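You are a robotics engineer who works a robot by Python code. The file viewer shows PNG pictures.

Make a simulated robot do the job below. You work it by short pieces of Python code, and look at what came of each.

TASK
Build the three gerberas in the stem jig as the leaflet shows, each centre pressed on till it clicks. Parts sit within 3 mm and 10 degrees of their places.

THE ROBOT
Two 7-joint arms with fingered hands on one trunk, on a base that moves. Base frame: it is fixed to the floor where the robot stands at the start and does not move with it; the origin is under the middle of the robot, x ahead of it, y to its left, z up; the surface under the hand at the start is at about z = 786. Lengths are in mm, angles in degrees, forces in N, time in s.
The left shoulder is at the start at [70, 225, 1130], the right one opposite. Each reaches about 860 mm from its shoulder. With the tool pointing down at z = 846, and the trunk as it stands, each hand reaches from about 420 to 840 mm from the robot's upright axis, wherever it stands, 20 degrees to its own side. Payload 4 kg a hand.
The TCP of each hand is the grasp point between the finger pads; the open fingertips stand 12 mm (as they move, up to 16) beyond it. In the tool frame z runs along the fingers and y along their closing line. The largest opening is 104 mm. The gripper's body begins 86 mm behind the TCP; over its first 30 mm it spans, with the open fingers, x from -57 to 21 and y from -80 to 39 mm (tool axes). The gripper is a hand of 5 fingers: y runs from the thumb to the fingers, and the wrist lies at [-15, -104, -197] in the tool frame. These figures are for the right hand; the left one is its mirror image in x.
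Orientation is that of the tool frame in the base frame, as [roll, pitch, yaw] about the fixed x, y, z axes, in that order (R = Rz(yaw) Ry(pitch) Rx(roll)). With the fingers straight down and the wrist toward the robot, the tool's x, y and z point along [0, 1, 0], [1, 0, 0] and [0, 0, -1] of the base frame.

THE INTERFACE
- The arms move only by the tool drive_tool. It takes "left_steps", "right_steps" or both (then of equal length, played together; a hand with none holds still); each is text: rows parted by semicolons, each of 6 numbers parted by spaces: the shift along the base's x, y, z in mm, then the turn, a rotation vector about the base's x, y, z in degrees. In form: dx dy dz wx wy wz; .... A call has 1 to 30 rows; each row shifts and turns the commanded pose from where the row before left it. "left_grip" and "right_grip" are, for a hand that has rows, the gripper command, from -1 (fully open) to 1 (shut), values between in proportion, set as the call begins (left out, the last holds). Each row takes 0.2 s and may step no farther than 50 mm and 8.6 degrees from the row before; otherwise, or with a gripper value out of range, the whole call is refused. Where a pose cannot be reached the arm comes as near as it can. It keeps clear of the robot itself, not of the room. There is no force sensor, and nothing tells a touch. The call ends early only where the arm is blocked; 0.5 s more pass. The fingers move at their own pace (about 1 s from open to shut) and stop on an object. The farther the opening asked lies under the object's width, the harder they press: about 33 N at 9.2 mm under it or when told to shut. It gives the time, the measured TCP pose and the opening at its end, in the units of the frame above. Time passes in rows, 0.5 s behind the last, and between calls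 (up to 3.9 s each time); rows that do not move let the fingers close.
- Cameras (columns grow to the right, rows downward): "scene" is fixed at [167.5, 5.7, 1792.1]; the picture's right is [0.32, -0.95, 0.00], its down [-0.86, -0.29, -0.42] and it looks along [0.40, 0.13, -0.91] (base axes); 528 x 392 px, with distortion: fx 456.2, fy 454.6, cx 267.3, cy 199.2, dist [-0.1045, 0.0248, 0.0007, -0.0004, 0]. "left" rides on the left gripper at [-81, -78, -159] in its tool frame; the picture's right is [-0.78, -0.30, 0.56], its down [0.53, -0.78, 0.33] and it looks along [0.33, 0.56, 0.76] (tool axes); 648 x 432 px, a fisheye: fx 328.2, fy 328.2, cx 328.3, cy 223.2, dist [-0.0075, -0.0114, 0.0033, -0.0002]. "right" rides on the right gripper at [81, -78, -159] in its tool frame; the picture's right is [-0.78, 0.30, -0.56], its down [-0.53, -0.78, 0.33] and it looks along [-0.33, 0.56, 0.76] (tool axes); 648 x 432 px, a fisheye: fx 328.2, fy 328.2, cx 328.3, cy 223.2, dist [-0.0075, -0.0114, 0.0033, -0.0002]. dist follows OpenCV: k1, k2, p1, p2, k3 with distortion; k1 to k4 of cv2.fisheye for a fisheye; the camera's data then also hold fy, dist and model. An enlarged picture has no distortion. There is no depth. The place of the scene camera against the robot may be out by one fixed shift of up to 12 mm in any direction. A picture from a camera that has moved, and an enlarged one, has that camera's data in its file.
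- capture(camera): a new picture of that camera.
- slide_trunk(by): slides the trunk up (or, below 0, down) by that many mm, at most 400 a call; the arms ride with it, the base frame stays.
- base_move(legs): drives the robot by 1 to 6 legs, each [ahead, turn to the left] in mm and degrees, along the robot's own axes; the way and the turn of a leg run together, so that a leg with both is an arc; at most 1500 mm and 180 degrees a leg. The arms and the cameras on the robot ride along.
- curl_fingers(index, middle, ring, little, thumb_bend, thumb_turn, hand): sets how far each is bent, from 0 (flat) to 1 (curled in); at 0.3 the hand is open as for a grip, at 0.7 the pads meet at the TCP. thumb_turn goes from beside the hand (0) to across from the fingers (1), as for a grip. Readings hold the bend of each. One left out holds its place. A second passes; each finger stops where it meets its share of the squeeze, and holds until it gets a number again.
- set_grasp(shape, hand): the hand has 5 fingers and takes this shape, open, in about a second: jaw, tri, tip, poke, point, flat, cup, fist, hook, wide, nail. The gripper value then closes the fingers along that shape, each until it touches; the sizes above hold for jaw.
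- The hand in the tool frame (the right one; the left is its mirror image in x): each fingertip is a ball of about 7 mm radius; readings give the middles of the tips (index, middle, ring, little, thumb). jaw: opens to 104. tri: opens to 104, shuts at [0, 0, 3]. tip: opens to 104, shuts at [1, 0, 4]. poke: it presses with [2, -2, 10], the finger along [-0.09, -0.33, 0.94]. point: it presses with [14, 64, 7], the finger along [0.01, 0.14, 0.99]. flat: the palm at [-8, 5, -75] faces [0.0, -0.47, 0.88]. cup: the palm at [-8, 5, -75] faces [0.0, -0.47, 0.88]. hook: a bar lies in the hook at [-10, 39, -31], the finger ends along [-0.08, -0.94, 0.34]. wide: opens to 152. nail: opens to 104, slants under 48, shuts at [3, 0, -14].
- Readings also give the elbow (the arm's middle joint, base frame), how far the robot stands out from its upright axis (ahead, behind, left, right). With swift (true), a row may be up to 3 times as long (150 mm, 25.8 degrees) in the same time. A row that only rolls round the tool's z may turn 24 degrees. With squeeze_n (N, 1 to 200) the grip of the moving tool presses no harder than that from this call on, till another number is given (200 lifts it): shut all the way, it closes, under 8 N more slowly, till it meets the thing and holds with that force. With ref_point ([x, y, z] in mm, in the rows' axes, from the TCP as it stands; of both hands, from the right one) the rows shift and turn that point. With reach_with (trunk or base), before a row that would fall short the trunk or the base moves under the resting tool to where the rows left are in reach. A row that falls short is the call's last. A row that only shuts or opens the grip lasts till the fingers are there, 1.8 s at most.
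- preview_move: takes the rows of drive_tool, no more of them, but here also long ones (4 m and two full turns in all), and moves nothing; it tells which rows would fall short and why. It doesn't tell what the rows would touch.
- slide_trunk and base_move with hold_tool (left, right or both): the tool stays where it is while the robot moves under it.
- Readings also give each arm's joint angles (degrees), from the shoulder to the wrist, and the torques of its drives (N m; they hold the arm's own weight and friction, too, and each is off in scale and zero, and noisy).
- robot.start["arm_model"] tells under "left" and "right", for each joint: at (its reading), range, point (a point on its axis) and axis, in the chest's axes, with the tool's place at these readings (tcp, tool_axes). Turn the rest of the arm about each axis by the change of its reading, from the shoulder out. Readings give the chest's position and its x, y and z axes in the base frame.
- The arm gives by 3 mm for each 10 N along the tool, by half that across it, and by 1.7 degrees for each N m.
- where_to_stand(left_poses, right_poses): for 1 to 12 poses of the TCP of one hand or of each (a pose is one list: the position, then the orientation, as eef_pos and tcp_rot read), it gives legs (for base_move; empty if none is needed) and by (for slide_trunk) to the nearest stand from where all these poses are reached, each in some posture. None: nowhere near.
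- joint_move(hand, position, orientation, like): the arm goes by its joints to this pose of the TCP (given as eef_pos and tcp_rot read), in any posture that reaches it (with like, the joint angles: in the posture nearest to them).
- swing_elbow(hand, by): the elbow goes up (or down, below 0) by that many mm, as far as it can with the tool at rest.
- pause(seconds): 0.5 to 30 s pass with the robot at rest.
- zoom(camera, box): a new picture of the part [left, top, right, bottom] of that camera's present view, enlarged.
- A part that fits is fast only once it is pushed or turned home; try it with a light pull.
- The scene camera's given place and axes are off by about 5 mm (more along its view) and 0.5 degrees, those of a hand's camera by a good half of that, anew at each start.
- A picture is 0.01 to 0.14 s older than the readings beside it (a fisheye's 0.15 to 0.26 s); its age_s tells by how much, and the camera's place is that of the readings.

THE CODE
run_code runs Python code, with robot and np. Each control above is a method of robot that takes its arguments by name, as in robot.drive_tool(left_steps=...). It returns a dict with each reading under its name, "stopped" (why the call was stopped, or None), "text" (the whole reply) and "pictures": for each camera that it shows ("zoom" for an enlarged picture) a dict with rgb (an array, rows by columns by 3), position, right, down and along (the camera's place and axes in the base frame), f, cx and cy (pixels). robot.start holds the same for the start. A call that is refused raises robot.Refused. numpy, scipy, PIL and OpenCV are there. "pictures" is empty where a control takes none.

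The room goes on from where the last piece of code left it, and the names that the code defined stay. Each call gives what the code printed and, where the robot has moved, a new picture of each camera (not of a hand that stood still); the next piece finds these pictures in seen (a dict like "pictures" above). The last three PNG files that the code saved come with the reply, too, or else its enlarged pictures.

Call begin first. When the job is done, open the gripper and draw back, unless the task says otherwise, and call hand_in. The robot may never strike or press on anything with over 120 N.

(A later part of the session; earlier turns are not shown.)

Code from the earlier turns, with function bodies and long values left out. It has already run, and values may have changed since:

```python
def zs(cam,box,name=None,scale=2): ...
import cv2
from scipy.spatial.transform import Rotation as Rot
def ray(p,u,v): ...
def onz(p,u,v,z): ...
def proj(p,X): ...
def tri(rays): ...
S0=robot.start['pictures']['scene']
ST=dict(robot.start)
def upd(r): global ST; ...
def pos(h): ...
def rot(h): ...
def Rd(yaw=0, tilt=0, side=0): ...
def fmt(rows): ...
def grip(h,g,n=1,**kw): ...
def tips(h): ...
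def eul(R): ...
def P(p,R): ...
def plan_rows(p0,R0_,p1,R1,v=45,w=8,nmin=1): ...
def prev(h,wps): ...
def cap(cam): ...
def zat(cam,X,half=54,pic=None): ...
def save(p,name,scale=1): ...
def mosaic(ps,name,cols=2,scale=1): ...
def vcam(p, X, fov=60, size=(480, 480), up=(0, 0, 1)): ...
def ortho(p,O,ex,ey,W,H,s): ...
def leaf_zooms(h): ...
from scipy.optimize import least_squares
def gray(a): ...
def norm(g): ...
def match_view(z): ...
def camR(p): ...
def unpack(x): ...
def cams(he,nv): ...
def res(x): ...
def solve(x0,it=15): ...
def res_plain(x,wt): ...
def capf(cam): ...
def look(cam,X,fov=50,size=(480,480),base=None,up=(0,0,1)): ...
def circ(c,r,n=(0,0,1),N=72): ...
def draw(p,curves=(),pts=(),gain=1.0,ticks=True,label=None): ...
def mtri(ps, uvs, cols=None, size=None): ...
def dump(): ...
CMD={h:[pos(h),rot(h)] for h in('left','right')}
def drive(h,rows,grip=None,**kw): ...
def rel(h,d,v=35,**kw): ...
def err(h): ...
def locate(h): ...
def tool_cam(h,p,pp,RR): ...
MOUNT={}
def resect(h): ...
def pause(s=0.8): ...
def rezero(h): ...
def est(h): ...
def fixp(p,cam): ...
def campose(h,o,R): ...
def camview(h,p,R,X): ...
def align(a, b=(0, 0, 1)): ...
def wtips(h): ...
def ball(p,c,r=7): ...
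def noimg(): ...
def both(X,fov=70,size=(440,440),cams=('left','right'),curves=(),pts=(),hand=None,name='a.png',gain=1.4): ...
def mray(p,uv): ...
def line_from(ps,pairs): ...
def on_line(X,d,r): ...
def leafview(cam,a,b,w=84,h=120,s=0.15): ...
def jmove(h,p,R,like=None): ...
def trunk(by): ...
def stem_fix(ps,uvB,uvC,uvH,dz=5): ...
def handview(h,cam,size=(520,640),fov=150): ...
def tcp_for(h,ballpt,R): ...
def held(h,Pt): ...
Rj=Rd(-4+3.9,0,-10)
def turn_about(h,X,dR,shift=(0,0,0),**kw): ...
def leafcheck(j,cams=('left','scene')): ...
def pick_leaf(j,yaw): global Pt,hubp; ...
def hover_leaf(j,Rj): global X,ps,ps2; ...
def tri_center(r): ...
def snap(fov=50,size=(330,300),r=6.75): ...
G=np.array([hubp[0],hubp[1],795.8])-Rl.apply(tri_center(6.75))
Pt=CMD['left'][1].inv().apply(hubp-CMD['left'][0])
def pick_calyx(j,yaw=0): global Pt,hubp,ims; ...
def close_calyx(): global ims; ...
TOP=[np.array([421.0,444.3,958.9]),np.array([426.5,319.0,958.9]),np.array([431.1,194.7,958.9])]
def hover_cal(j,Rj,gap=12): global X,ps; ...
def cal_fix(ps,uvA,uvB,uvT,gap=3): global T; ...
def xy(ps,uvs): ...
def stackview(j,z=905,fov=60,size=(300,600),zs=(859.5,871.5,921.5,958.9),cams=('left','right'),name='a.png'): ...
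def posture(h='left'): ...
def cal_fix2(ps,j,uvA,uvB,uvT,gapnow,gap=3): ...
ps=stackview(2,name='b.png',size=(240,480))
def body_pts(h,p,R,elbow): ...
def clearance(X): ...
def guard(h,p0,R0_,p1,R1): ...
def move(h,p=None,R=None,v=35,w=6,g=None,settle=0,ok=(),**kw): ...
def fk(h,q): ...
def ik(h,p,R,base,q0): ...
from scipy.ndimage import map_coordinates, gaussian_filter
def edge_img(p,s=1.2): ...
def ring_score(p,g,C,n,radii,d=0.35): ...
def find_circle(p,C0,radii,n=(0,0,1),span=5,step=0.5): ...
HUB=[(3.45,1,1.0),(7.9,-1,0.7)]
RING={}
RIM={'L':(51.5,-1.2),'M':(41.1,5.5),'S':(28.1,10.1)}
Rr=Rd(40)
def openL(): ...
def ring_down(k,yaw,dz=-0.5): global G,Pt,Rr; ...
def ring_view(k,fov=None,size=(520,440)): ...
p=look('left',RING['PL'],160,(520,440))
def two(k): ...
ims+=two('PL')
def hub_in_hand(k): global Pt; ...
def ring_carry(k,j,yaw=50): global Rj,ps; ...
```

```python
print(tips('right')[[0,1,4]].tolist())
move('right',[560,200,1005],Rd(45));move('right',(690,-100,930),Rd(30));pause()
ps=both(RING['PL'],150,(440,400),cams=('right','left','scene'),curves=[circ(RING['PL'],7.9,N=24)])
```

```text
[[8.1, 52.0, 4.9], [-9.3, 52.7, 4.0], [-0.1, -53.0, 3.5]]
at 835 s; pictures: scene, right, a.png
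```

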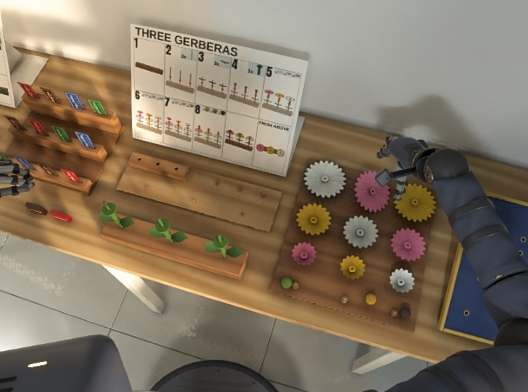

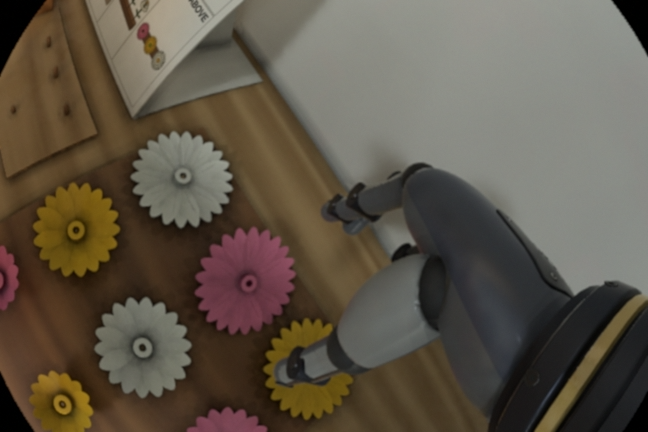

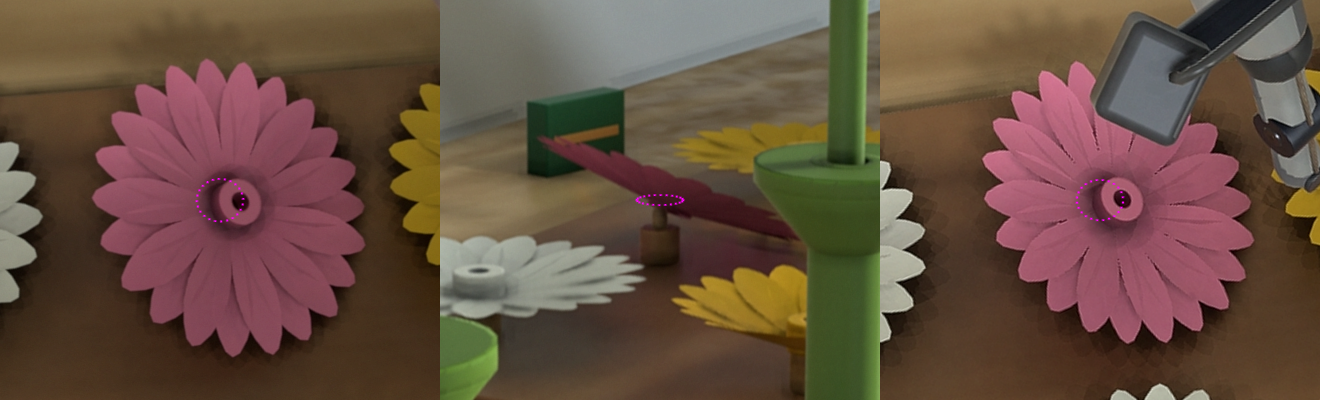

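```python
move('right',(620,0,1000),Rd(37));move('right',(520,300,1015),Rd(37));pause()
ims=[]
def sidepic(label,fov=170,size=(440,330)):
    pause(0.6);p,R=est('right');q=look('left',p+[0,0,30],fov,size);ims.append(draw(q,[ball(q,c) for c in wtips('right')[[0,4]]],[p],1.3,label=label));print(label,tips('right').tolist())
grip('right',-0.86,squeeze_n=200);sidepic('tri 97')
grip('right',-0.5);sidepic('tri 78')
upd(robot.set_grasp(shape='wide',hand='right'));grip('right',-0.28);sidepic('wide 97')
upd(robot.set_grasp(shape='nail',hand='right'));grip('right',0.4);sidepic('nail 31',90);grip('right',0.69);sidepic('nail 16',90)
upd(robot.set_grasp(shape='tri',hand='right'));grip('right',0.75);sidepic('tri 13',90)
mosaic(ims,'a.png',3)
```

```text
tri 97 [[9.5, 55.9, 3.9], [-9.0, 54.8, 3.6], [-24.5, -8.0, -55.5], [-35.7, -8.4, -61.8], [0.1, -55.2, 2.0]]
tri 78 [[8.0, 46.2, 4.3], [-9.3, 46.2, 4.2], [-24.5, -8.0, -55.5], [-35.7, -8.4, -61.8], [-0.3, -47.2, 2.9]]
wide 97 [[6.0, 56.4, 3.3], [-10.8, 56.1, 4.5], [-27.8, 56.3, -0.1], [-42.8, 55.0, -18.7], [0.1, -55.4, 3.5]]
nail 31 [[1.5, 23.1, -12.6], [-8.7, -4.0, -46.4], [-23.9, -7.0, -55.0], [-36.3, -8.4, -61.9], [2.2, -22.9, -14.5]]
nail 16 [[3.7, 15.2, -13.0], [-8.4, -3.6, -46.9], [-24.8, -7.1, -54.9], [-35.4, -7.6, -62.1], [3.4, -16.4, -15.4]]
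tri 13 [[9.2, 13.9, 3.8], [-9.1, 13.1, 3.8], [-24.9, -6.8, -55.0], [-35.6, -8.2, -62.4], [-0.6, -14.3, 2.8]]
at 856 s; pictures: scene, right, a.png
```

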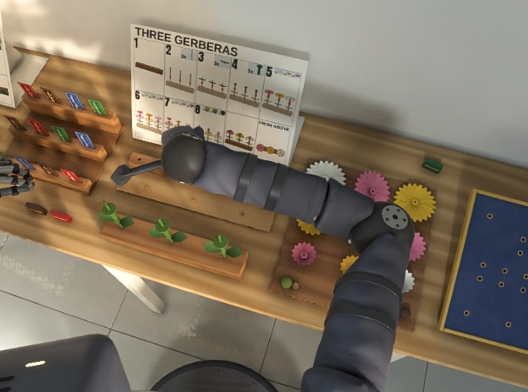

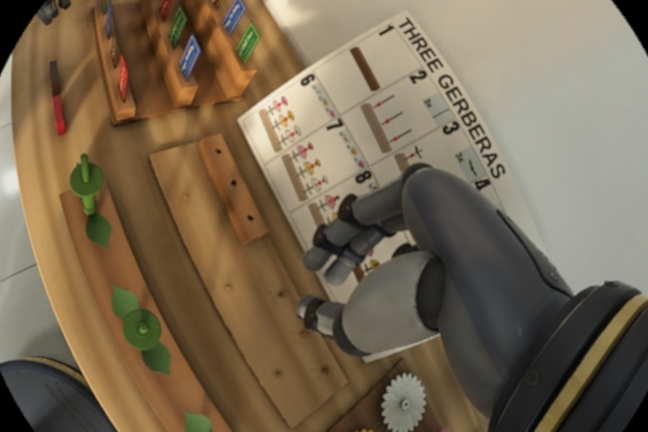

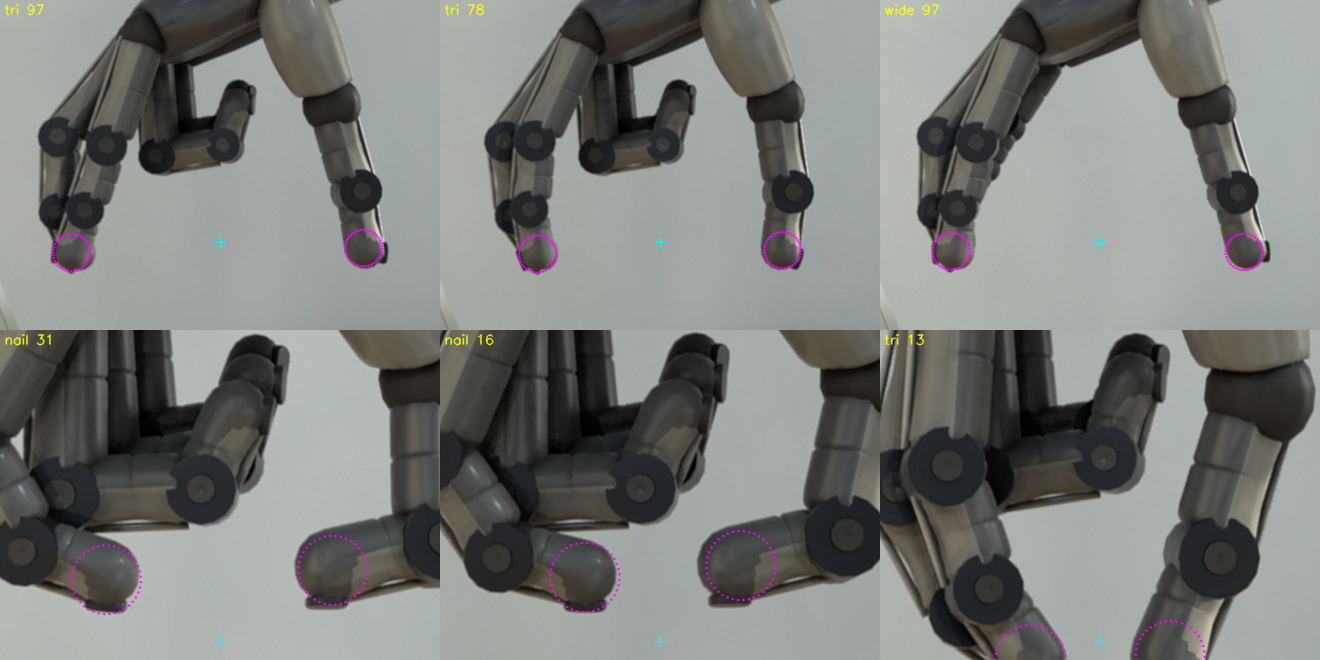

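```python
rp={0:[(206,58),(93,200),(233,357),(365,203),(113,113),(152,322),(333,128),(340,302)],2:[(1077,61),(982,160),(1127,343),(1254,240),(1001,261),(1244,160),(1228,309)],1:[(540,138)]}
hp={0:(240,201),2:(1123,198)}
def nvec(a,b): return Rot.from_rotvec([a,b,0],degrees=True).apply([0,0,1])
def f(x):
    n=nvec(x[3],x[4]);C=x[:3]-1.2*n;o=[]
    for i in(0,2):
        for uv in rp[i]:
            oo,d=mray(ps[i],uv);X=oo+d*((C-oo)@n)/(d@n);o.append(np.linalg.norm(X-C)-x[5])
        oo,d=mray(ps[i],hp[i]);o+=list(np.cross(x[:3]-oo,d)*2)
    cc=proj(ps[1],circ(C,x[5],n,720));o.append(np.min(np.linalg.norm(cc-np.array([100,138]),axis=1))/2.9*2)
    o.append((circ(C,x[5],n,360)[:,2].min()-787)*0.7);o.append((x[5]-51.5)*2)
    return o
s=least_squares(f,[703,-80,815,20,-15,51.5]);print(s.x,np.round(s.fun,1));nT=nvec(*s.x[3:5]);HT_=s.x[:3];print(nT,np.degrees(np.arccos(nT[2])),np.degrees(np.arctan2(nT[1],nT[0])))
mosaic([draw(p,[circ(HT_-1.2*nT,s.x[5],nT),circ(HT_,7.9,nT,24)],gain=1.3) for p in ps],'a.png',3)
```

```text
[704.51 -81.57 810.25  23.97  -9.97  51.53] [ 0.2 -0.3  0.4 -0.7  0.4  0.2 -2.1 -1.5  0.5 -0.3  0.2 -0.1 -0.3 -0.2  0.3  1.   2.   1.1 -1.3 -0.4 -0.7  0.1 -0.3  0.1]
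[-0.17 -0.4   0.9 ] 25.959643095316792 -112.58334159543566
at 856 s; pictures: a.png
```

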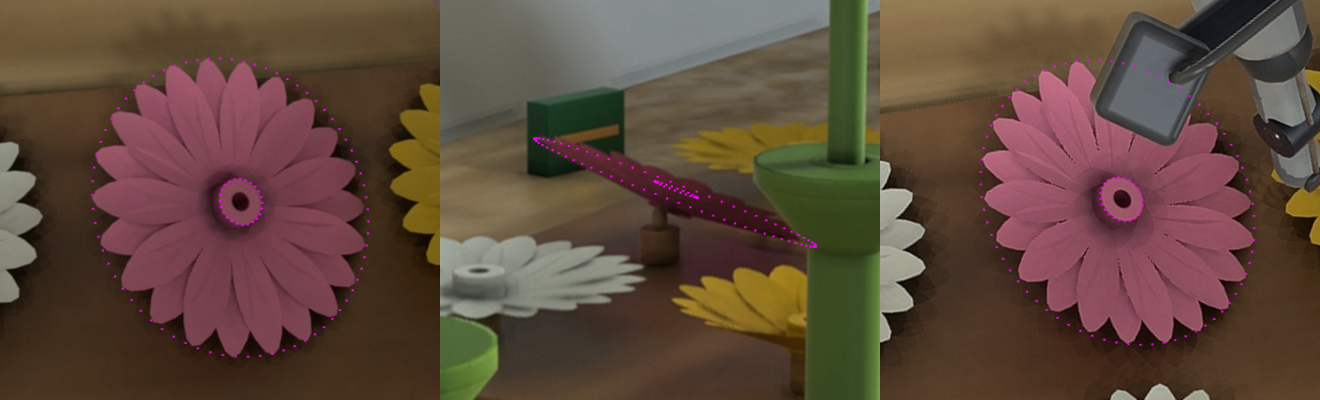

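```python
print('box',onz(fixp(S0,'scene'),424,166,800),onz(fixp(S0,'scene'),441,170,800))
def gw(mm): return 1-2*mm/152
def wide_down(k,yaw,deep=6,cx=-6,n=None,C=None):
    global Pt,Rr,G
    r,h=RIM[k[1]];n=np.array([0,0,1.]) if n is None else n;C=RING[k] if C is None else C
    Rr=align(n)*Rd(yaw);c=np.array([cx,0,3.3-deep])
    G=C+n*h-Rr.apply(c)
    p=CMD['right'][0];q=G+n*70;move('right',[q[0],q[1],max(p[2],q[2])],Rr)
    if ST['right_shape']!='wide': upd(robot.set_grasp(shape='wide',hand='right'))
    grip('right',gw(2*r+14),squeeze_n=200)
    move('right',q,Rr,v=25);move('right',G+n*25,Rr,v=15);pause(0.5);t=tips('right');assert min(t[0,1],t[1,1],-t[4,1])>r+9,t
    move('right',G,Rr,v=5);pause()
    Pt=CMD['right'][1].inv().apply(C-CMD['right'][0])
def ring_view(k,fov=None,size=(520,440),n=(0,0,1)):
    r,h=RIM[k[1]];X=held('right',Pt);p=look('right',X,fov or 2*r+45,size)
    return draw(p,[circ(X,7.9,n,N=24),circ(X+np.array(n)*h,r,n)],gain=1.3)
move('right',(620,0,1000),Rd(40));wide_down('YL',45);ims=two('YL')
grip('right',gw(84),squeeze_n=8);pause(1.0);print(tips('right').tolist());ims+=two('YL')
rel('right',(0,0,3),v=2);pause(1);ims+=two('YL');print(tips('right').tolist())
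mosaic(ims[0::2]+ims[1::2],'a.png',3)
```

```text
box [ 822.26 -190.69  800.  ] [ 825.11 -234.31  800.  ]
[[5.9, 49.3, 3.9], [-11.3, 48.8, 4.3], [-27.0, 50.1, -0.2], [-42.0, 40.7, -11.3], [0.9, -56.6, 1.4]]
[[6.2, 50.9, 4.1], [-11.4, 48.6, 4.5], [-28.8, 49.2, -0.3], [-42.3, 46.3, -14.1], [-0.9, -50.6, 2.8]]
at 873 s; pictures: scene, right, a.png
```

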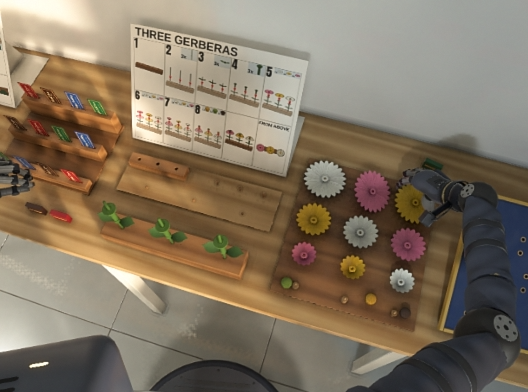

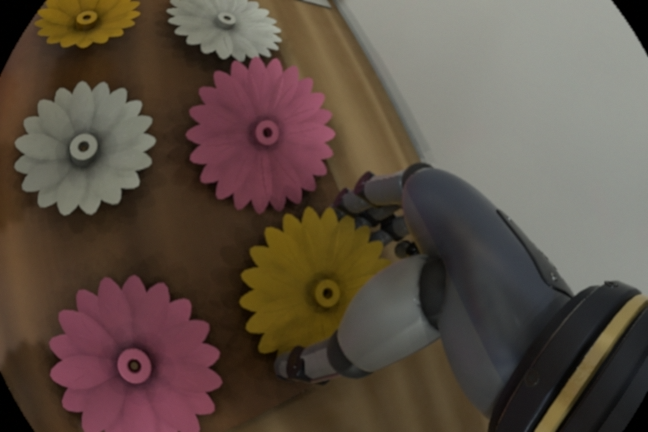

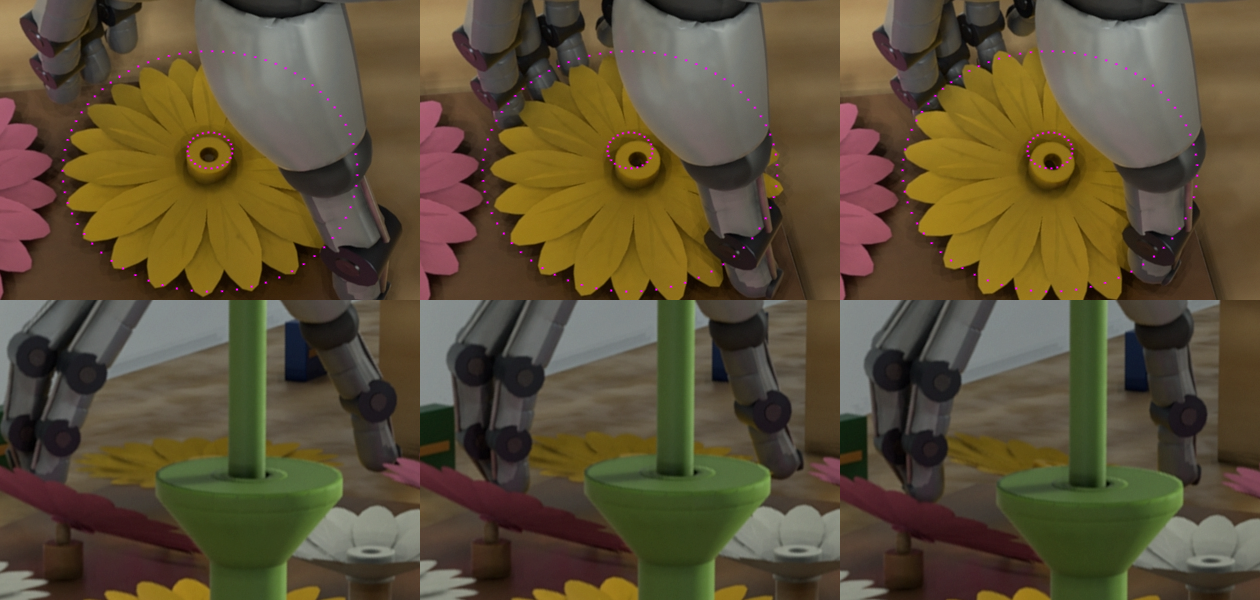

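```python
grip('right',gw(120),squeeze_n=200);pause(1.0);ims=two('YL')
rel('right',(0,0,45),v=8);pause();
ps=both(RING['YL'],150,(420,300),cams=('right','scene'),name=None)
mosaic(ims+[draw(p,[circ(RING['YL'],7.9,N=24),circ(RING['YL']-[0,0,1.2],51.5)],gain=1.3) for p in ps],'a.png',2)
```

```text
at 877 s; pictures: scene, right, a.png
```

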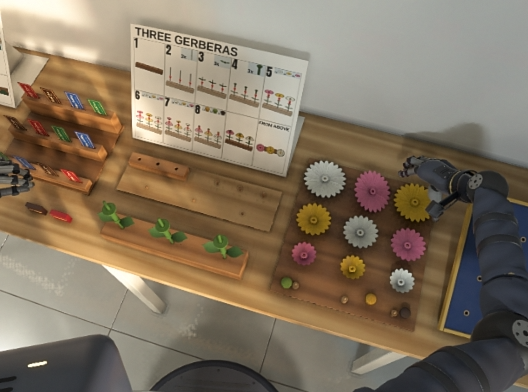

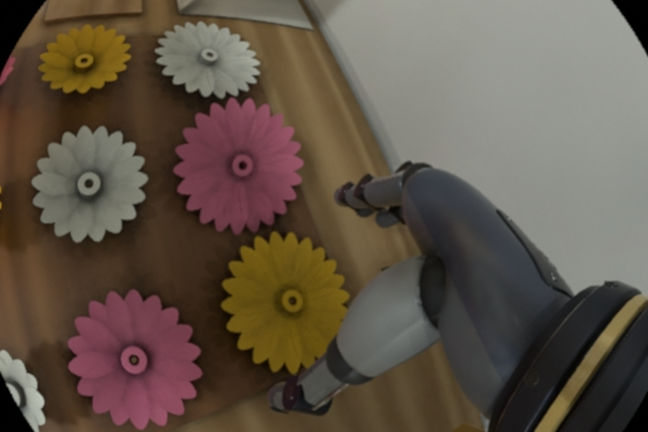

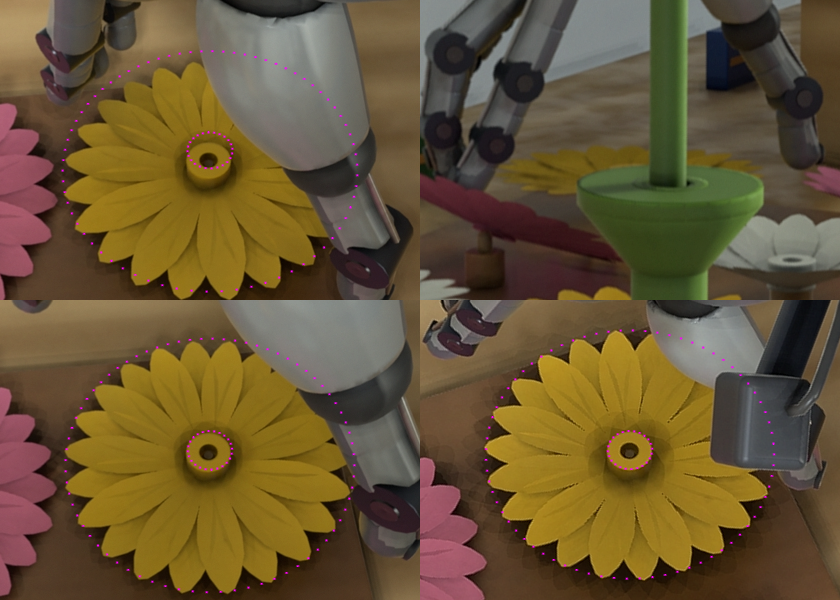

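```python
upd(robot.set_grasp(shape='tri',hand='right'));grip('right',0.8)
move('right',(650,-200,950),Rd(40,20))
o,R=campose('right',(560,-290,900),Rd(60,55));print(o,guard('right',o,R,o,R))
move('right',o+[0,0,50],R);move('right',o,R,v=20);pause();print(ST['right_joint angles'],ST['right_elbow'])
ims=[]
for k in['YL','PM','WM','YM','YS','PS']:
    X=RING[k];p=look('right',X-[0,0,6],44,(440,330))
    ims.append(draw(p,[circ(X-[0,0,z],8,N=36)[np.dot(circ(X,8,N=36)-X,p['along'])<0] for z in(0,3,6,9,12)],gain=1.5,label=k))
mosaic(ims,'a.png',3)
```

```text
[ 714.11 -182.1   871.31] {}
Traceback (most recent call last):
  File "code110", line 4, in <module>
    move('right',o+[0,0,50],R);move('right',o,R,v=20);pause();print(ST['right_joint angles'],ST['right_elbow'])
    ~~~~^^^^^^^^^^^^^^^^^^^^^^
  File "code93", line 35, in move
    if not t.startswith('every row'): raise RuntimeError(t.split('\n')[0])
                                      ^^^^^^^^^^^^^^^^^^^^^^^^^^^^^^^^^^^^
RuntimeError: right hand would fall short: row 6 (row 6: the arm is stretched; short by 3.0 mm and 2.0 degrees; the last pose is in reach with the trunk moved by -50.0 mm; with reach_with the robot looks for a place from which the rows are in reach)
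at 882 s; pictures: scene, right
```

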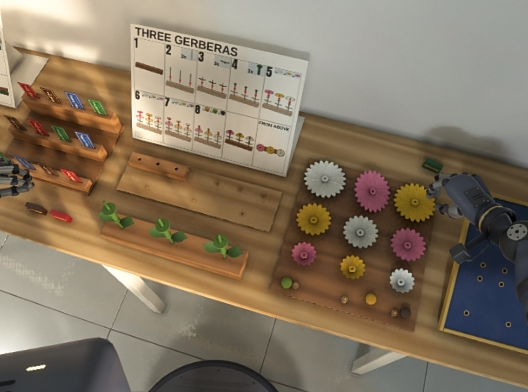

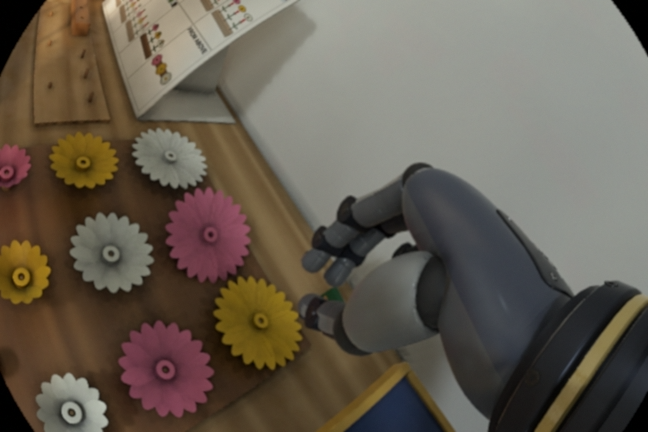

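```python
o,R=campose('right',(400,-230,900),Rd(50,55));print(o,guard('right',o,R,o,R))
move('right',o+[0,0,70],R);move('right',o,R,v=20);pause();print(ST['right_joint angles'],ST['right_elbow'])
ims=[]
for k in['WL','YM','PS','PL','WM','YS']:
    X=RING[k];p=look('right',X-[0,0,5],60 if k!='PL' else 120,(440,330))
    ims.append(draw(p,[circ(X-[0,0,z],8,N=24)[np.dot(circ(X,8,N=24)-X,p['along'])<0] for z in(0,3,6,9)],gain=1.5,label=k))
mosaic(ims,'a.png',3)
```

```text
[ 570.5  -150.5   871.31] {}
[-12.4, 36.8, 17.9, 76.3, 139.4, -59.1, -105.6] [143.1, -274.0, 983.1]
at 886 s; pictures: scene, right, a.png
```

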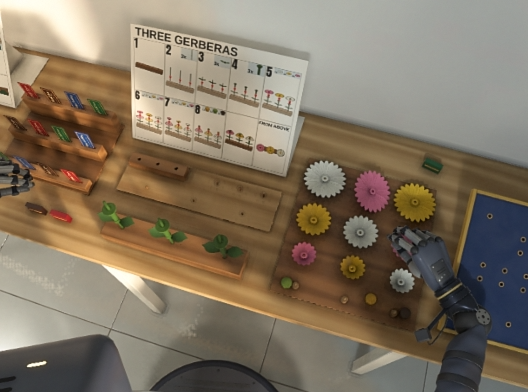

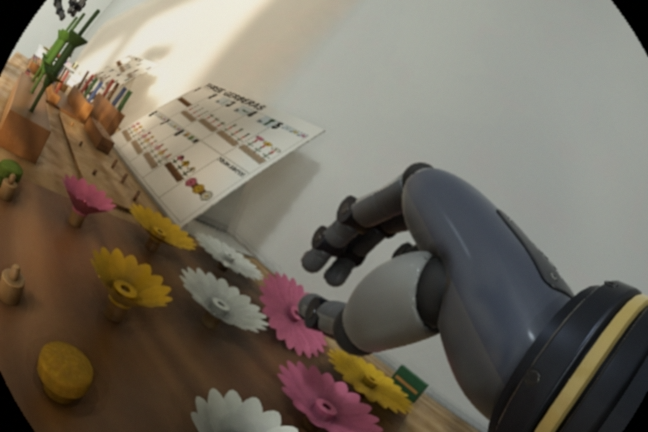

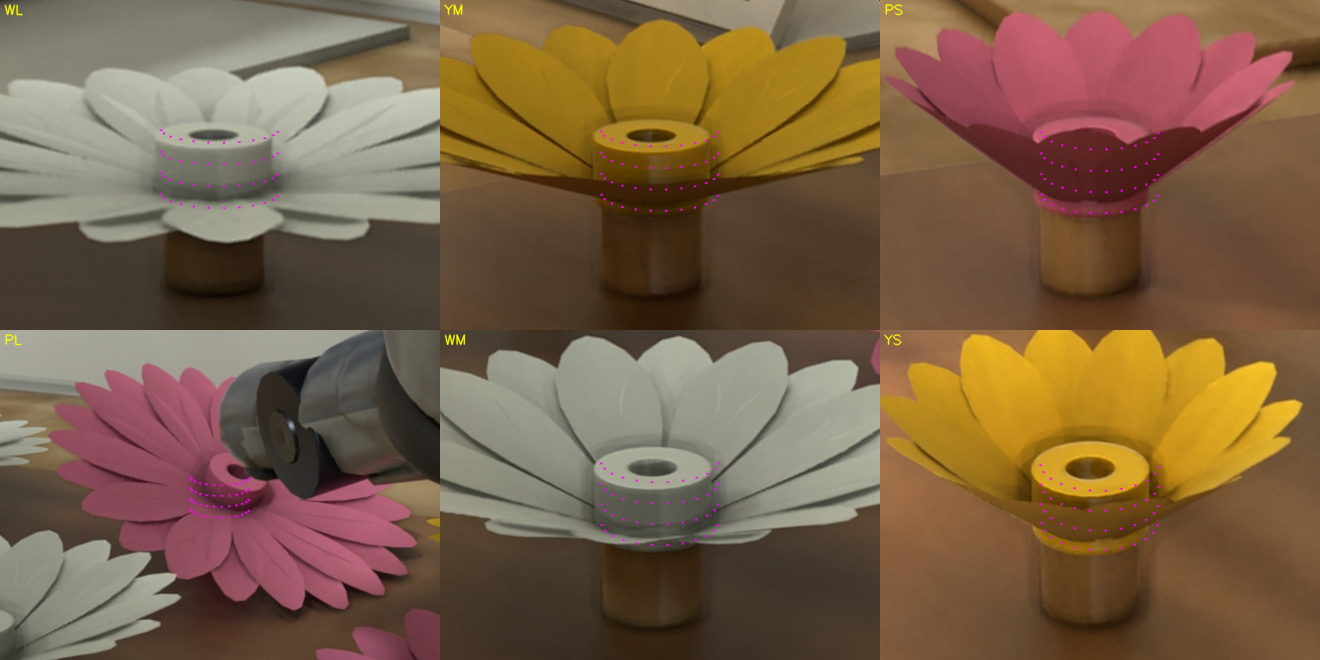

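```python
rel('right',(0,0,90));move('right',(640,-130,960),Rd(15,10));move('right',(680,-110,930),Rd(-20,0));pause();print(ST['right_joint angles'])
def tri_down(k,yaw,deep=4.5,n=None,C=None):
    global Pt,Rr,G,Nt
    r,h=RIM[k[1]];n=np.array([0,0,1.]) if n is None else n;C=RING[k] if C is None else C
    Rr=align(n)*Rd(yaw);c=np.array([0,tri_center(r)[1],3.5-deep])
    G=C+n*h-Rr.apply(c)
    p=CMD['right'][0];q=G+n*70;move('right',[q[0],q[1],max(p[2],q[2])],Rr)
    if ST['right_shape']!='tri': upd(robot.set_grasp(shape='tri',hand='right'))
    if k[1]=='L': openL()
    else: grip('right',1-2*(2*r+12)/104,squeeze_n=200)
    move('right',q,Rr,v=25);move('right',G+n*25,Rr,v=15);pause(0.5);t=tips('right');assert min(t[0,1],t[1,1],-t[4,1])>r+9,t
    move('right',G,Rr,v=5);pause()
    Pt=CMD['right'][1].inv().apply(C-CMD['right'][0]);Nt=Rr.inv().apply(n)
def two(k,size=(420,300)):
    n=CMD['right'][1].apply(Nt);p=look('left',held('right',Pt),160,size);return [ring_view(k,size=size,n=n),draw(p,gain=1.3)]
tri_down('PL',-22.6,4.5,nT,HT_);ims=two('PL',(560,440));mosaic(ims,'a.png');print(tips('right')[[0,1,4]].tolist())
```

```text
[31.7, 42.8, -21.1, 94.8, 20.8, -86.5, 50.5]
Traceback (most recent call last):
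  File "code112", line 16, in <module>
    tri_down('PL',-22.6,4.5,nT,HT_);ims=two('PL',(560,440));mosaic(ims,'a.png');print(tips('right')[[0,1,4]].tolist())
    ~~~~~~~~^^^^^^^^^^^^^^^^^^^^^^^
  File "code112", line 12, in tri_down
    move('right',G,Rr,v=5);pause()
    ~~~~^^^^^^^^^^^^^^^^^^
  File "code93", line 33, in move
    if bad: raise RuntimeError('guard %s'%bad)
            ^^^^^^^^^^^^^^^^^^^^^^^^^^^^^^^^^^
RuntimeError: guard {('palm', 'table'): 6}
at 899 s; pictures: scene, right
```

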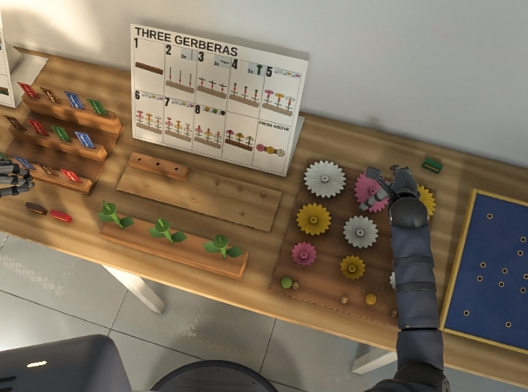

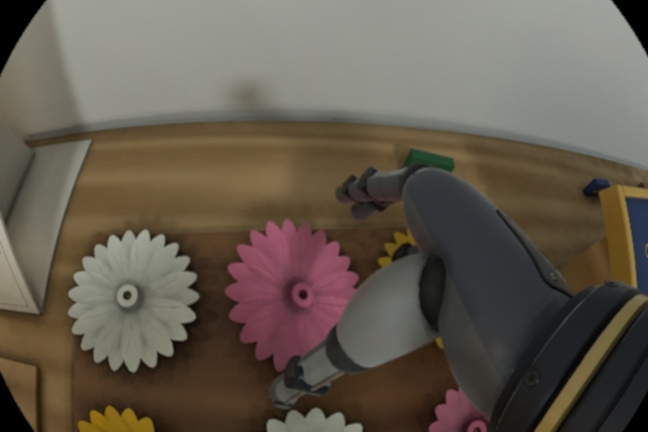

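```python
move('right',G,Rr,v=5,ok=('palm',));pause()
Pt=CMD['right'][1].inv().apply(HT_-CMD['right'][0]);Nt=Rr.inv().apply(nT)
import inspect
_cl=clearance
def clearance(X):
    c=_cl(X)
    if X[0]>360: c['table']=X[2]-820
    return c
ims=two('PL',(560,440));mosaic(ims,'a.png');print(tips('right')[[0,1,4]].tolist())
```

```text
[[6.7, 67.1, -0.9], [-10.1, 66.1, 2.9], [0.7, -63.6, -0.1]]
at 902 s; pictures: scene, right, a.png
```

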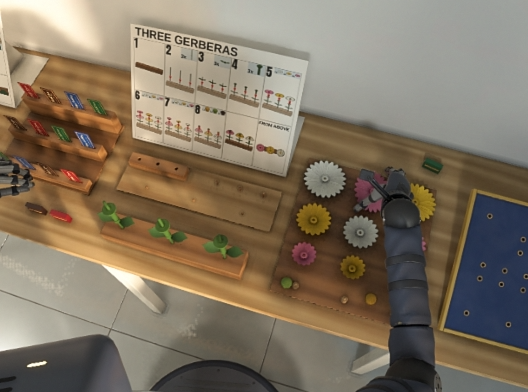

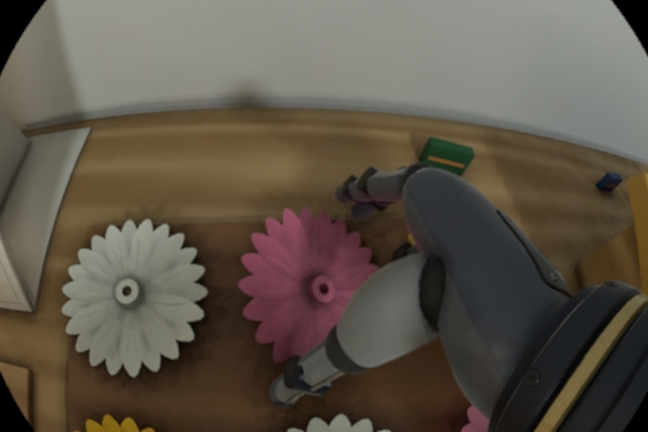

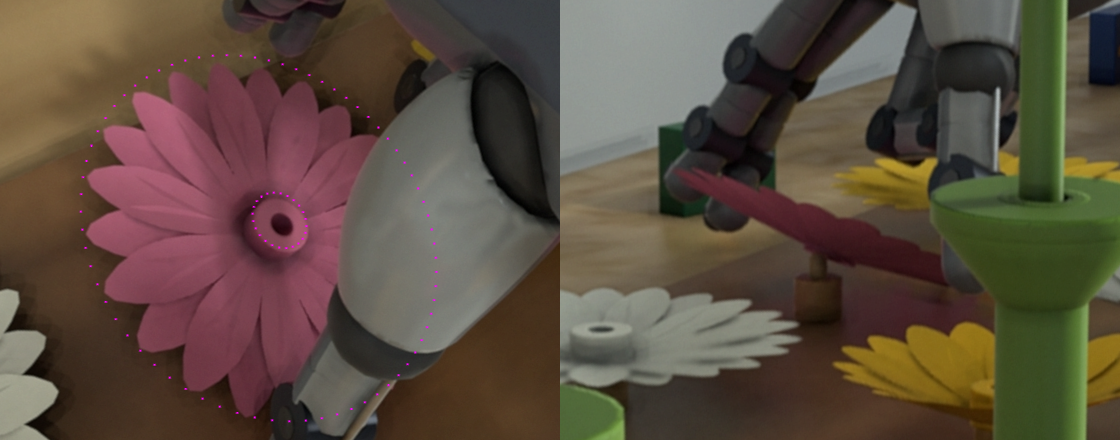

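```python
rel('right',-nT*1.2,v=2);Pt=CMD['right'][1].inv().apply(HT_-nT*1.2-CMD['right'][0])
grip('right',-0.72,squeeze_n=4);pause(1.0);print(tips('right')[[0,1,4]].tolist());ims=two('PL')
rel('right',(0,0,3),v=2);pause(0.5);ims+=two('PL');print(tips('right')[[0,1,4]].tolist())
pause(6);ims+=two('PL');print(tips('right')[[0,1,4]].tolist())
mosaic(ims[0::2]+ims[1::2],'a.png',3)
```

```text
[[9.5, 56.0, 2.3], [-9.3, 53.5, 4.0], [-0.6, -57.8, 1.8]]
[[9.5, 56.0, 2.3], [-9.3, 53.5, 4.0], [-0.6, -57.8, 1.8]]
[[8.6, 55.9, 4.7], [-7.4, 53.6, 3.6], [-0.6, -57.8, 1.8]]
at 911 s; pictures: scene, right, a.png
```

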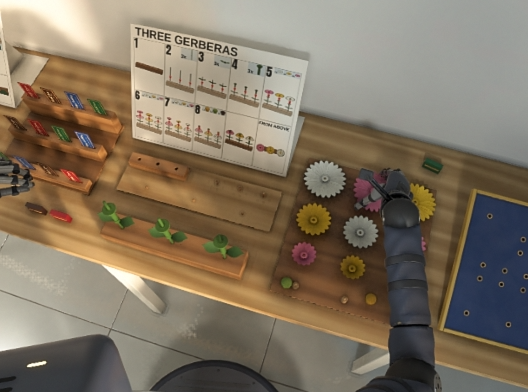

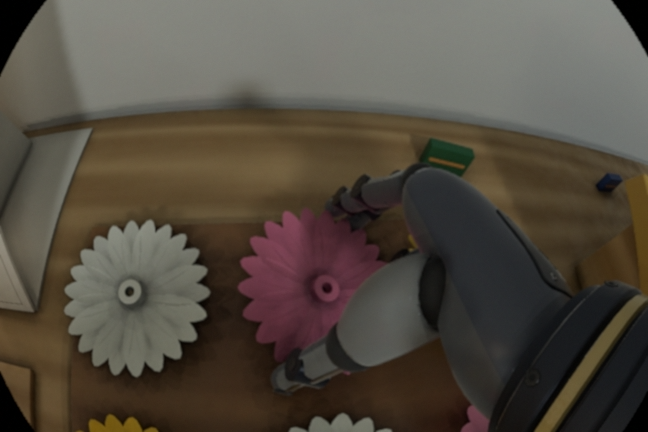

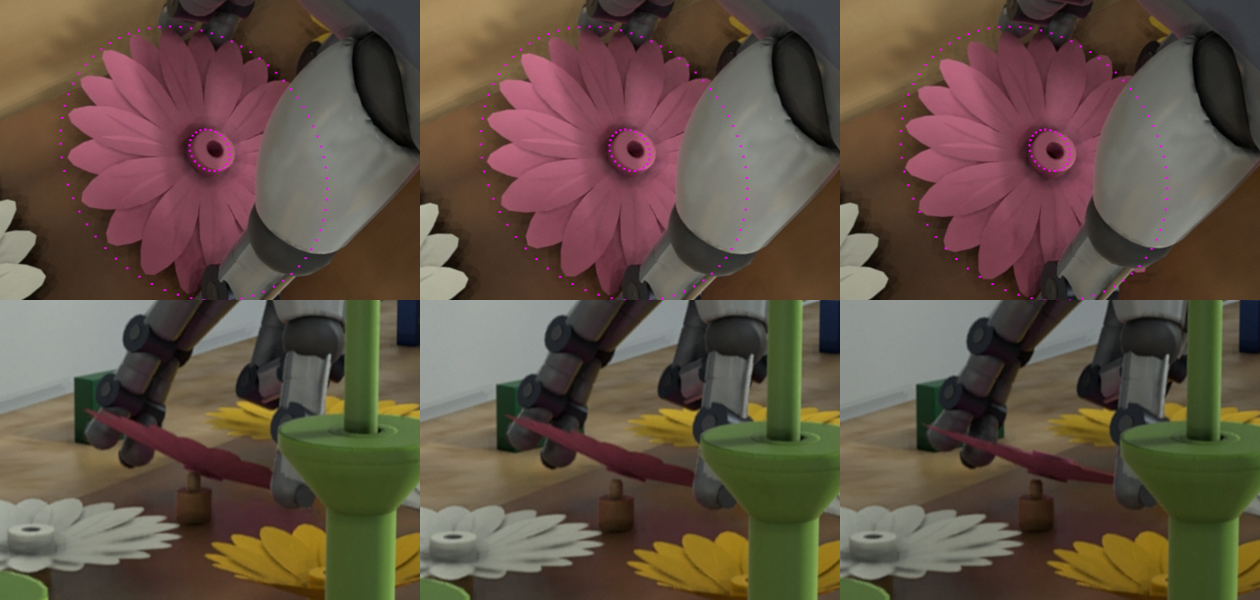

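```python
t0=ST['t'];drive('right',[[0]*6],None,squeeze_n=1.5);print(ST['t']-t0);ims=[];rawv=[]
for i in range(4):
    ims+=two('PL',(330,260));rawv.append([look('right',held('right',Pt),140,(600,600)),look('left',held('right',Pt),140,(600,400))]);print(ST['t'],tips('right')[[0,1,4]].tolist())
    if i<3: pause(5)
mosaic(ims[0::2]+ims[1::2],'a.png',4)
```

```text
0.6000000000000227
912.1 [[9.3, 54.3, 4.6], [-8.8, 54.6, 4.4], [0.2, -58.9, 1.6]]
917.1 [[8.7, 56.2, 4.8], [-7.5, 55.2, 3.7], [-0.2, -56.7, 2.1]]
922.1 [[8.7, 56.2, 4.8], [-7.5, 55.2, 3.7], [-0.2, -56.7, 2.1]]
927.1 [[8.7, 56.2, 4.8], [-7.5, 55.2, 3.7], [-0.2, -56.7, 2.1]]
at 927 s; pictures: scene, a.png
```

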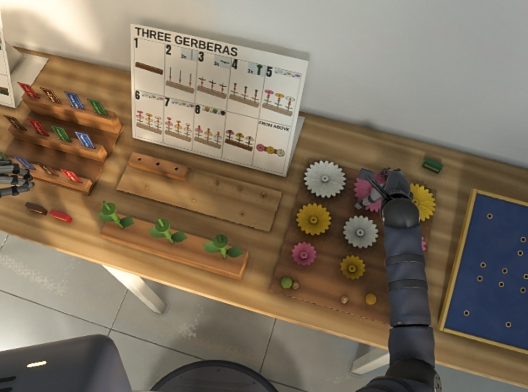

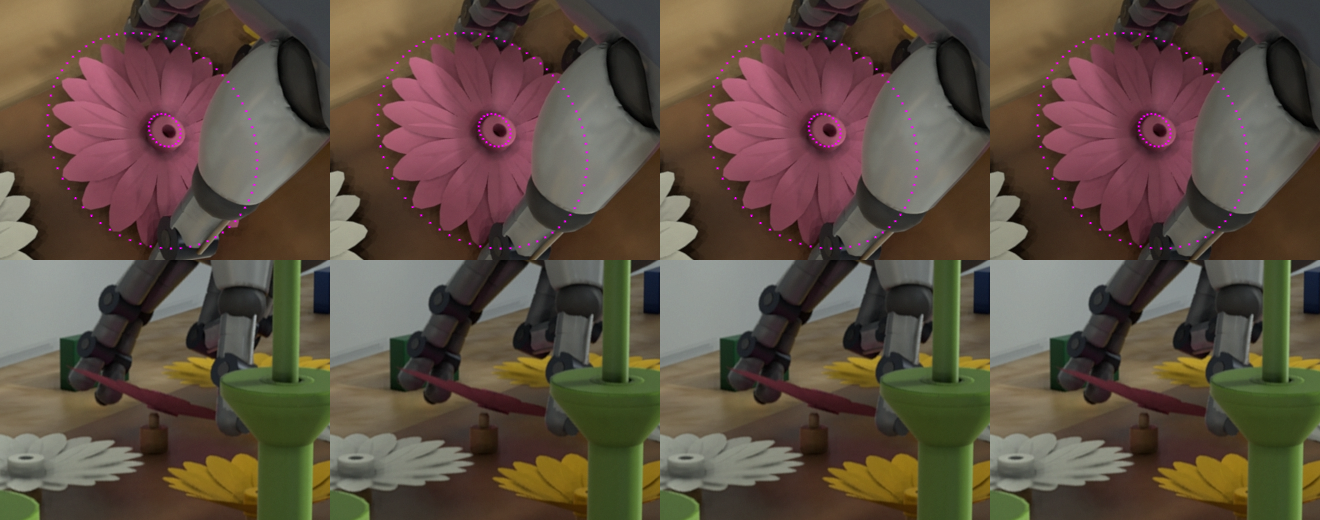

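```python
def basis(n):
    n=np.array(n,float)/np.linalg.norm(n);a=np.cross([0,1,0],n);a/=np.linalg.norm(a);return a,np.cross(n,a),n
def samp(p,X):
    uv=proj(p,X.reshape(-1,3));im=cv2.GaussianBlur(p['rgb'].astype(np.float32),(0,0),0.8)
    return np.stack([map_coordinates(im[...,c],[uv[:,1],uv[:,0]],order=1,mode='constant') for c in range(3)],-1).reshape(X.shape)
NPET={'L':22,'M':18,'S':14}
def petal_tips(p,k,C,n,sector):
    r,h=RIM[k[1]];a,b,n=basis(n);th=np.radians(np.arange(sector[0],sector[1],0.5));rr=np.arange(0.72*r,1.2*r,0.1)
    D=np.cos(th)[:,None]*a+np.sin(th)[:,None]*b
    X=C+n*h+D[:,None,:]*rr[None,:,None];c=samp(p,X)+3;ch=np.log(c[...,[0,2]]/c[...,[1]]);br=np.log(c.sum(-1))
    ref=np.median(ch[:,:40].reshape(-1,2),0);bg=np.median(ch[:,-25:].reshape(-1,2),0)
    d=np.linalg.norm(ch-ref,axis=-1);thr=min(max(0.5*np.linalg.norm(ref-bg),0.1),0.3);m=d<thr
    prof=np.array([rr[np.argmin(np.convolve(row,np.ones(8),'same')[4:-4]>3)+4] if not row[4:-4].all() else np.nan for row in m])
    from scipy.signal import find_peaks
    pk,_=find_peaks(np.nan_to_num(gaussian_filter(prof,1.2)),distance=int(0.65*720/NPET[k[1]]),prominence=0.8)
    pts=[C+n*h+D[i]*np.nanmax(prof[max(i-2,0):i+3]) for i in pk]
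    return np.array(pts)
def ring_fit(p,k,C,n,sector=None,extra=None,fixed=False):
    r,h=RIM[k[1]];C=np.array(C,float);n=np.array(n,float)
    if sector is None:
        ax=CMD['right'][1].apply([1,0,0]);az=np.degrees(np.arctan2(ax[1],ax[0]));sector=(az-72,az+72)
    for it in range(3):
        C,sc_=find_circle(p,C,HUB,n,span=4 if it==0 else 1);o=p['position'];hd=(C-o)/np.linalg.norm(C-o);D0=np.linalg.norm(C-o)
        T=petal_tips(p,k,C,n,sector);ds=(T-o)/np.linalg.norm(T-o,axis=1)[:,None]
        def f(x,r=r,h=h):
            Cc=o+hd*(D0+x[0]);nn=Rot.from_rotvec([x[1],x[2],0],degrees=True).apply(n);M=Cc+nn*h
            X=o+ds*(((M-o)@nn)/(ds@nn))[:,None];e=np.linalg.norm(X-M,axis=1)-r
            return np.concatenate([e,[x[0]*0.03,x[1]*0.01,x[2]*0.01],[] if extra is None else extra(Cc,nn)])
        if fixed:
            s=least_squares(lambda y:f([0,0,0],*y),[r,h],loss='soft_l1',f_scale=0.4);return s.x,np.std(s.fun),len(T)
        s=least_squares(f,[0,0,0],loss='soft_l1',f_scale=0.4)
        C=o+hd*(D0+s.x[0]);n=Rot.from_rotvec([s.x[1],s.x[2],0],degrees=True).apply(n)
    return C,n,T,sc_,np.std(s.fun[:len(T)])
for k in['WL','YM','WM','YS','PS']:
    try:
        p=look('right',RING[k],2.6*RIM[k[1]][0],(600,600));print(k,ring_fit(p,k,RING[k],(0,0,1),(0,360) if k!='WM' else (60,220),fixed=True))
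    except Exception as e: print(k,e)
noimg()
```

```text
WL (array([52.55, -1.03]), np.float64(0.29613685328149714), 22)
YM (array([40.97,  5.57]), np.float64(0.3458616633313443), 18)
WM (array([32.74,  6.11]), np.float64(2.0253759869719947e-08), 1)
not in view right [502.05 -82.54 807.7 ]
YS operands could not be broadcast together with shapes (0,) (3,) 
not in view right [497.73  29.2  807.7 ]
PS operands could not be broadcast together with shapes (0,) (3,)
at 927 s; pictures: a.png
```

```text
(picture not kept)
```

```python
RIM={'L':(51.8,-1.0),'M':(41.0,5.6),'S':(28.1,10.1)}
def ring_fit(p,k,C,n,sector=None,freeR=True):
    r,h=RIM[k[1]];C=np.array(C,float);n=np.array(n,float)
    if sector is None:
        ax=CMD['right'][1].apply([1,0,0]);az=np.degrees(np.arctan2(ax[1],ax[0]));sector=(az-78,az+75)
    for it in range(3):
        C,sc_=find_circle(p,C,HUB,n,span=4 if it==0 else 1);o=p['position']
        T=petal_tips(p,k,C,n,sector);ds=(T-o)/np.linalg.norm(T-o,axis=1)[:,None]
        def f(x):
            nn=Rot.from_rotvec([x[1],x[2],0],degrees=True).apply(n);M=C+nn*h
            X=o+ds*(((M-o)@nn)/(ds@nn))[:,None];e=np.linalg.norm(X-M,axis=1)-r-x[0]
            return np.concatenate([e,[x[0]*0.2,x[1]*0.01,x[2]*0.01]])
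        s=least_squares(f,[0,0,0],loss='soft_l1',f_scale=0.4)
        n=Rot.from_rotvec([s.x[1],s.x[2],0],degrees=True).apply(n)
    cov=np.linalg.inv(s.jac.T@s.jac)*0.3**2
    print('ring',C,'n',n,'tilt',round(np.degrees(np.arccos(n[2])),1),'R',round(r+s.x[0],1),'tips',len(T),'rms',round(np.std(s.fun[:len(T)]),2),'sd',np.sqrt(np.diag(cov)),'hub',round(sc_,2))
    return C,n,T,r+s.x[0]
def ring_meas(k,size=(440,440),left=True):
    global Pt,Nt
    pe,Re=est('right');X=pe+Re.apply(Pt);r,h=RIM[k[1]]
    p=look('right',X,2.6*r,(600,600));C,n,T,r=ring_fit(p,k,X,Re.apply(Nt))
    Pt=Re.inv().apply(C-pe);Nt=Re.inv().apply(n)
    cs=[circ(C+n*h,r,n),circ(C,7.9,n,24)]
    ims=[cv2.resize(draw(p,cs,T,1.3),size,interpolation=cv2.INTER_AREA)]
    if left:
        q=look('left',C,2.6*r,(int(size[0]*1.4),size[1]));ims.append(draw(q,cs+[circ(C-n*9,7.9,n,24)],gain=1.3))
    return ims
save(np.hstack(ring_meas('PL')),'a.png')
```

```text
ring [703.9  -82.85 815.08] n [-0.12 -0.32  0.94] tilt 20.1 R 51.6 tips 9 rms 0.12 sd [0.16 0.84 0.62] hub 1.59
at 927 s; pictures: a.png
```

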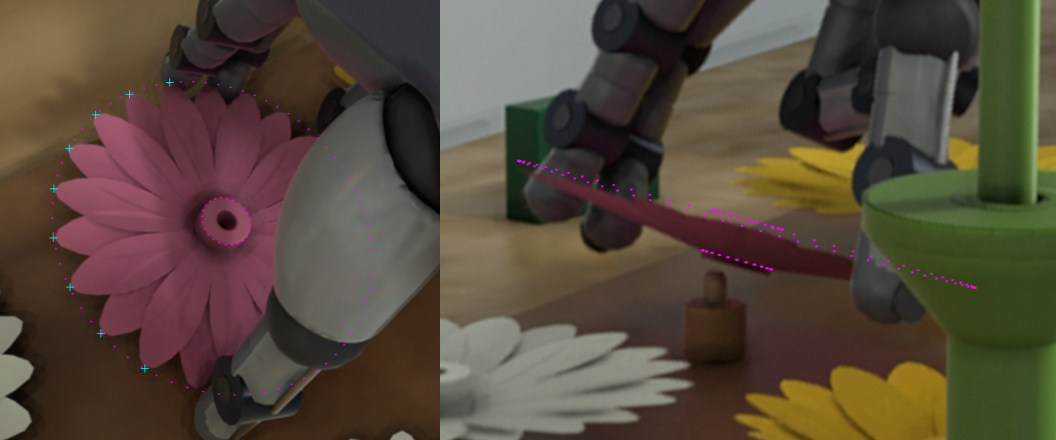

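```python
def Rlevel(yaw):
    R=Rd(yaw);return align((0,0,1),R.apply(Nt))*R
def hub_to(X,R,**kw): return move('right',np.array(X,float)-R.apply(Pt),R,**kw)
X=held('right',Pt);hub_to(X+[0,0,14],CMD['right'][1],v=4)
hub_to(RING['PL']+[0,0,26],Rlevel(-22.6),v=4,w=3);pause()
save(np.hstack(ring_meas('PL')),'a.png');print(tips('right')[[0,1,4]].tolist(),Pt,Nt)
```

```text
ring [707.89 -74.49 836.46] n [0.01 0.01 1.  ] tilt 0.9 R 51.8 tips 9 rms 0.13 sd [0.16 0.85 0.6 ] hub 1.63
[[8.7, 56.2, 4.8], [-7.5, 55.2, 3.7], [-0.2, -56.7, 2.1]] [-2.21 -0.55 -3.11] [ 0.12  0.02 -0.99]
at 931 s; pictures: scene, right, a.png
```

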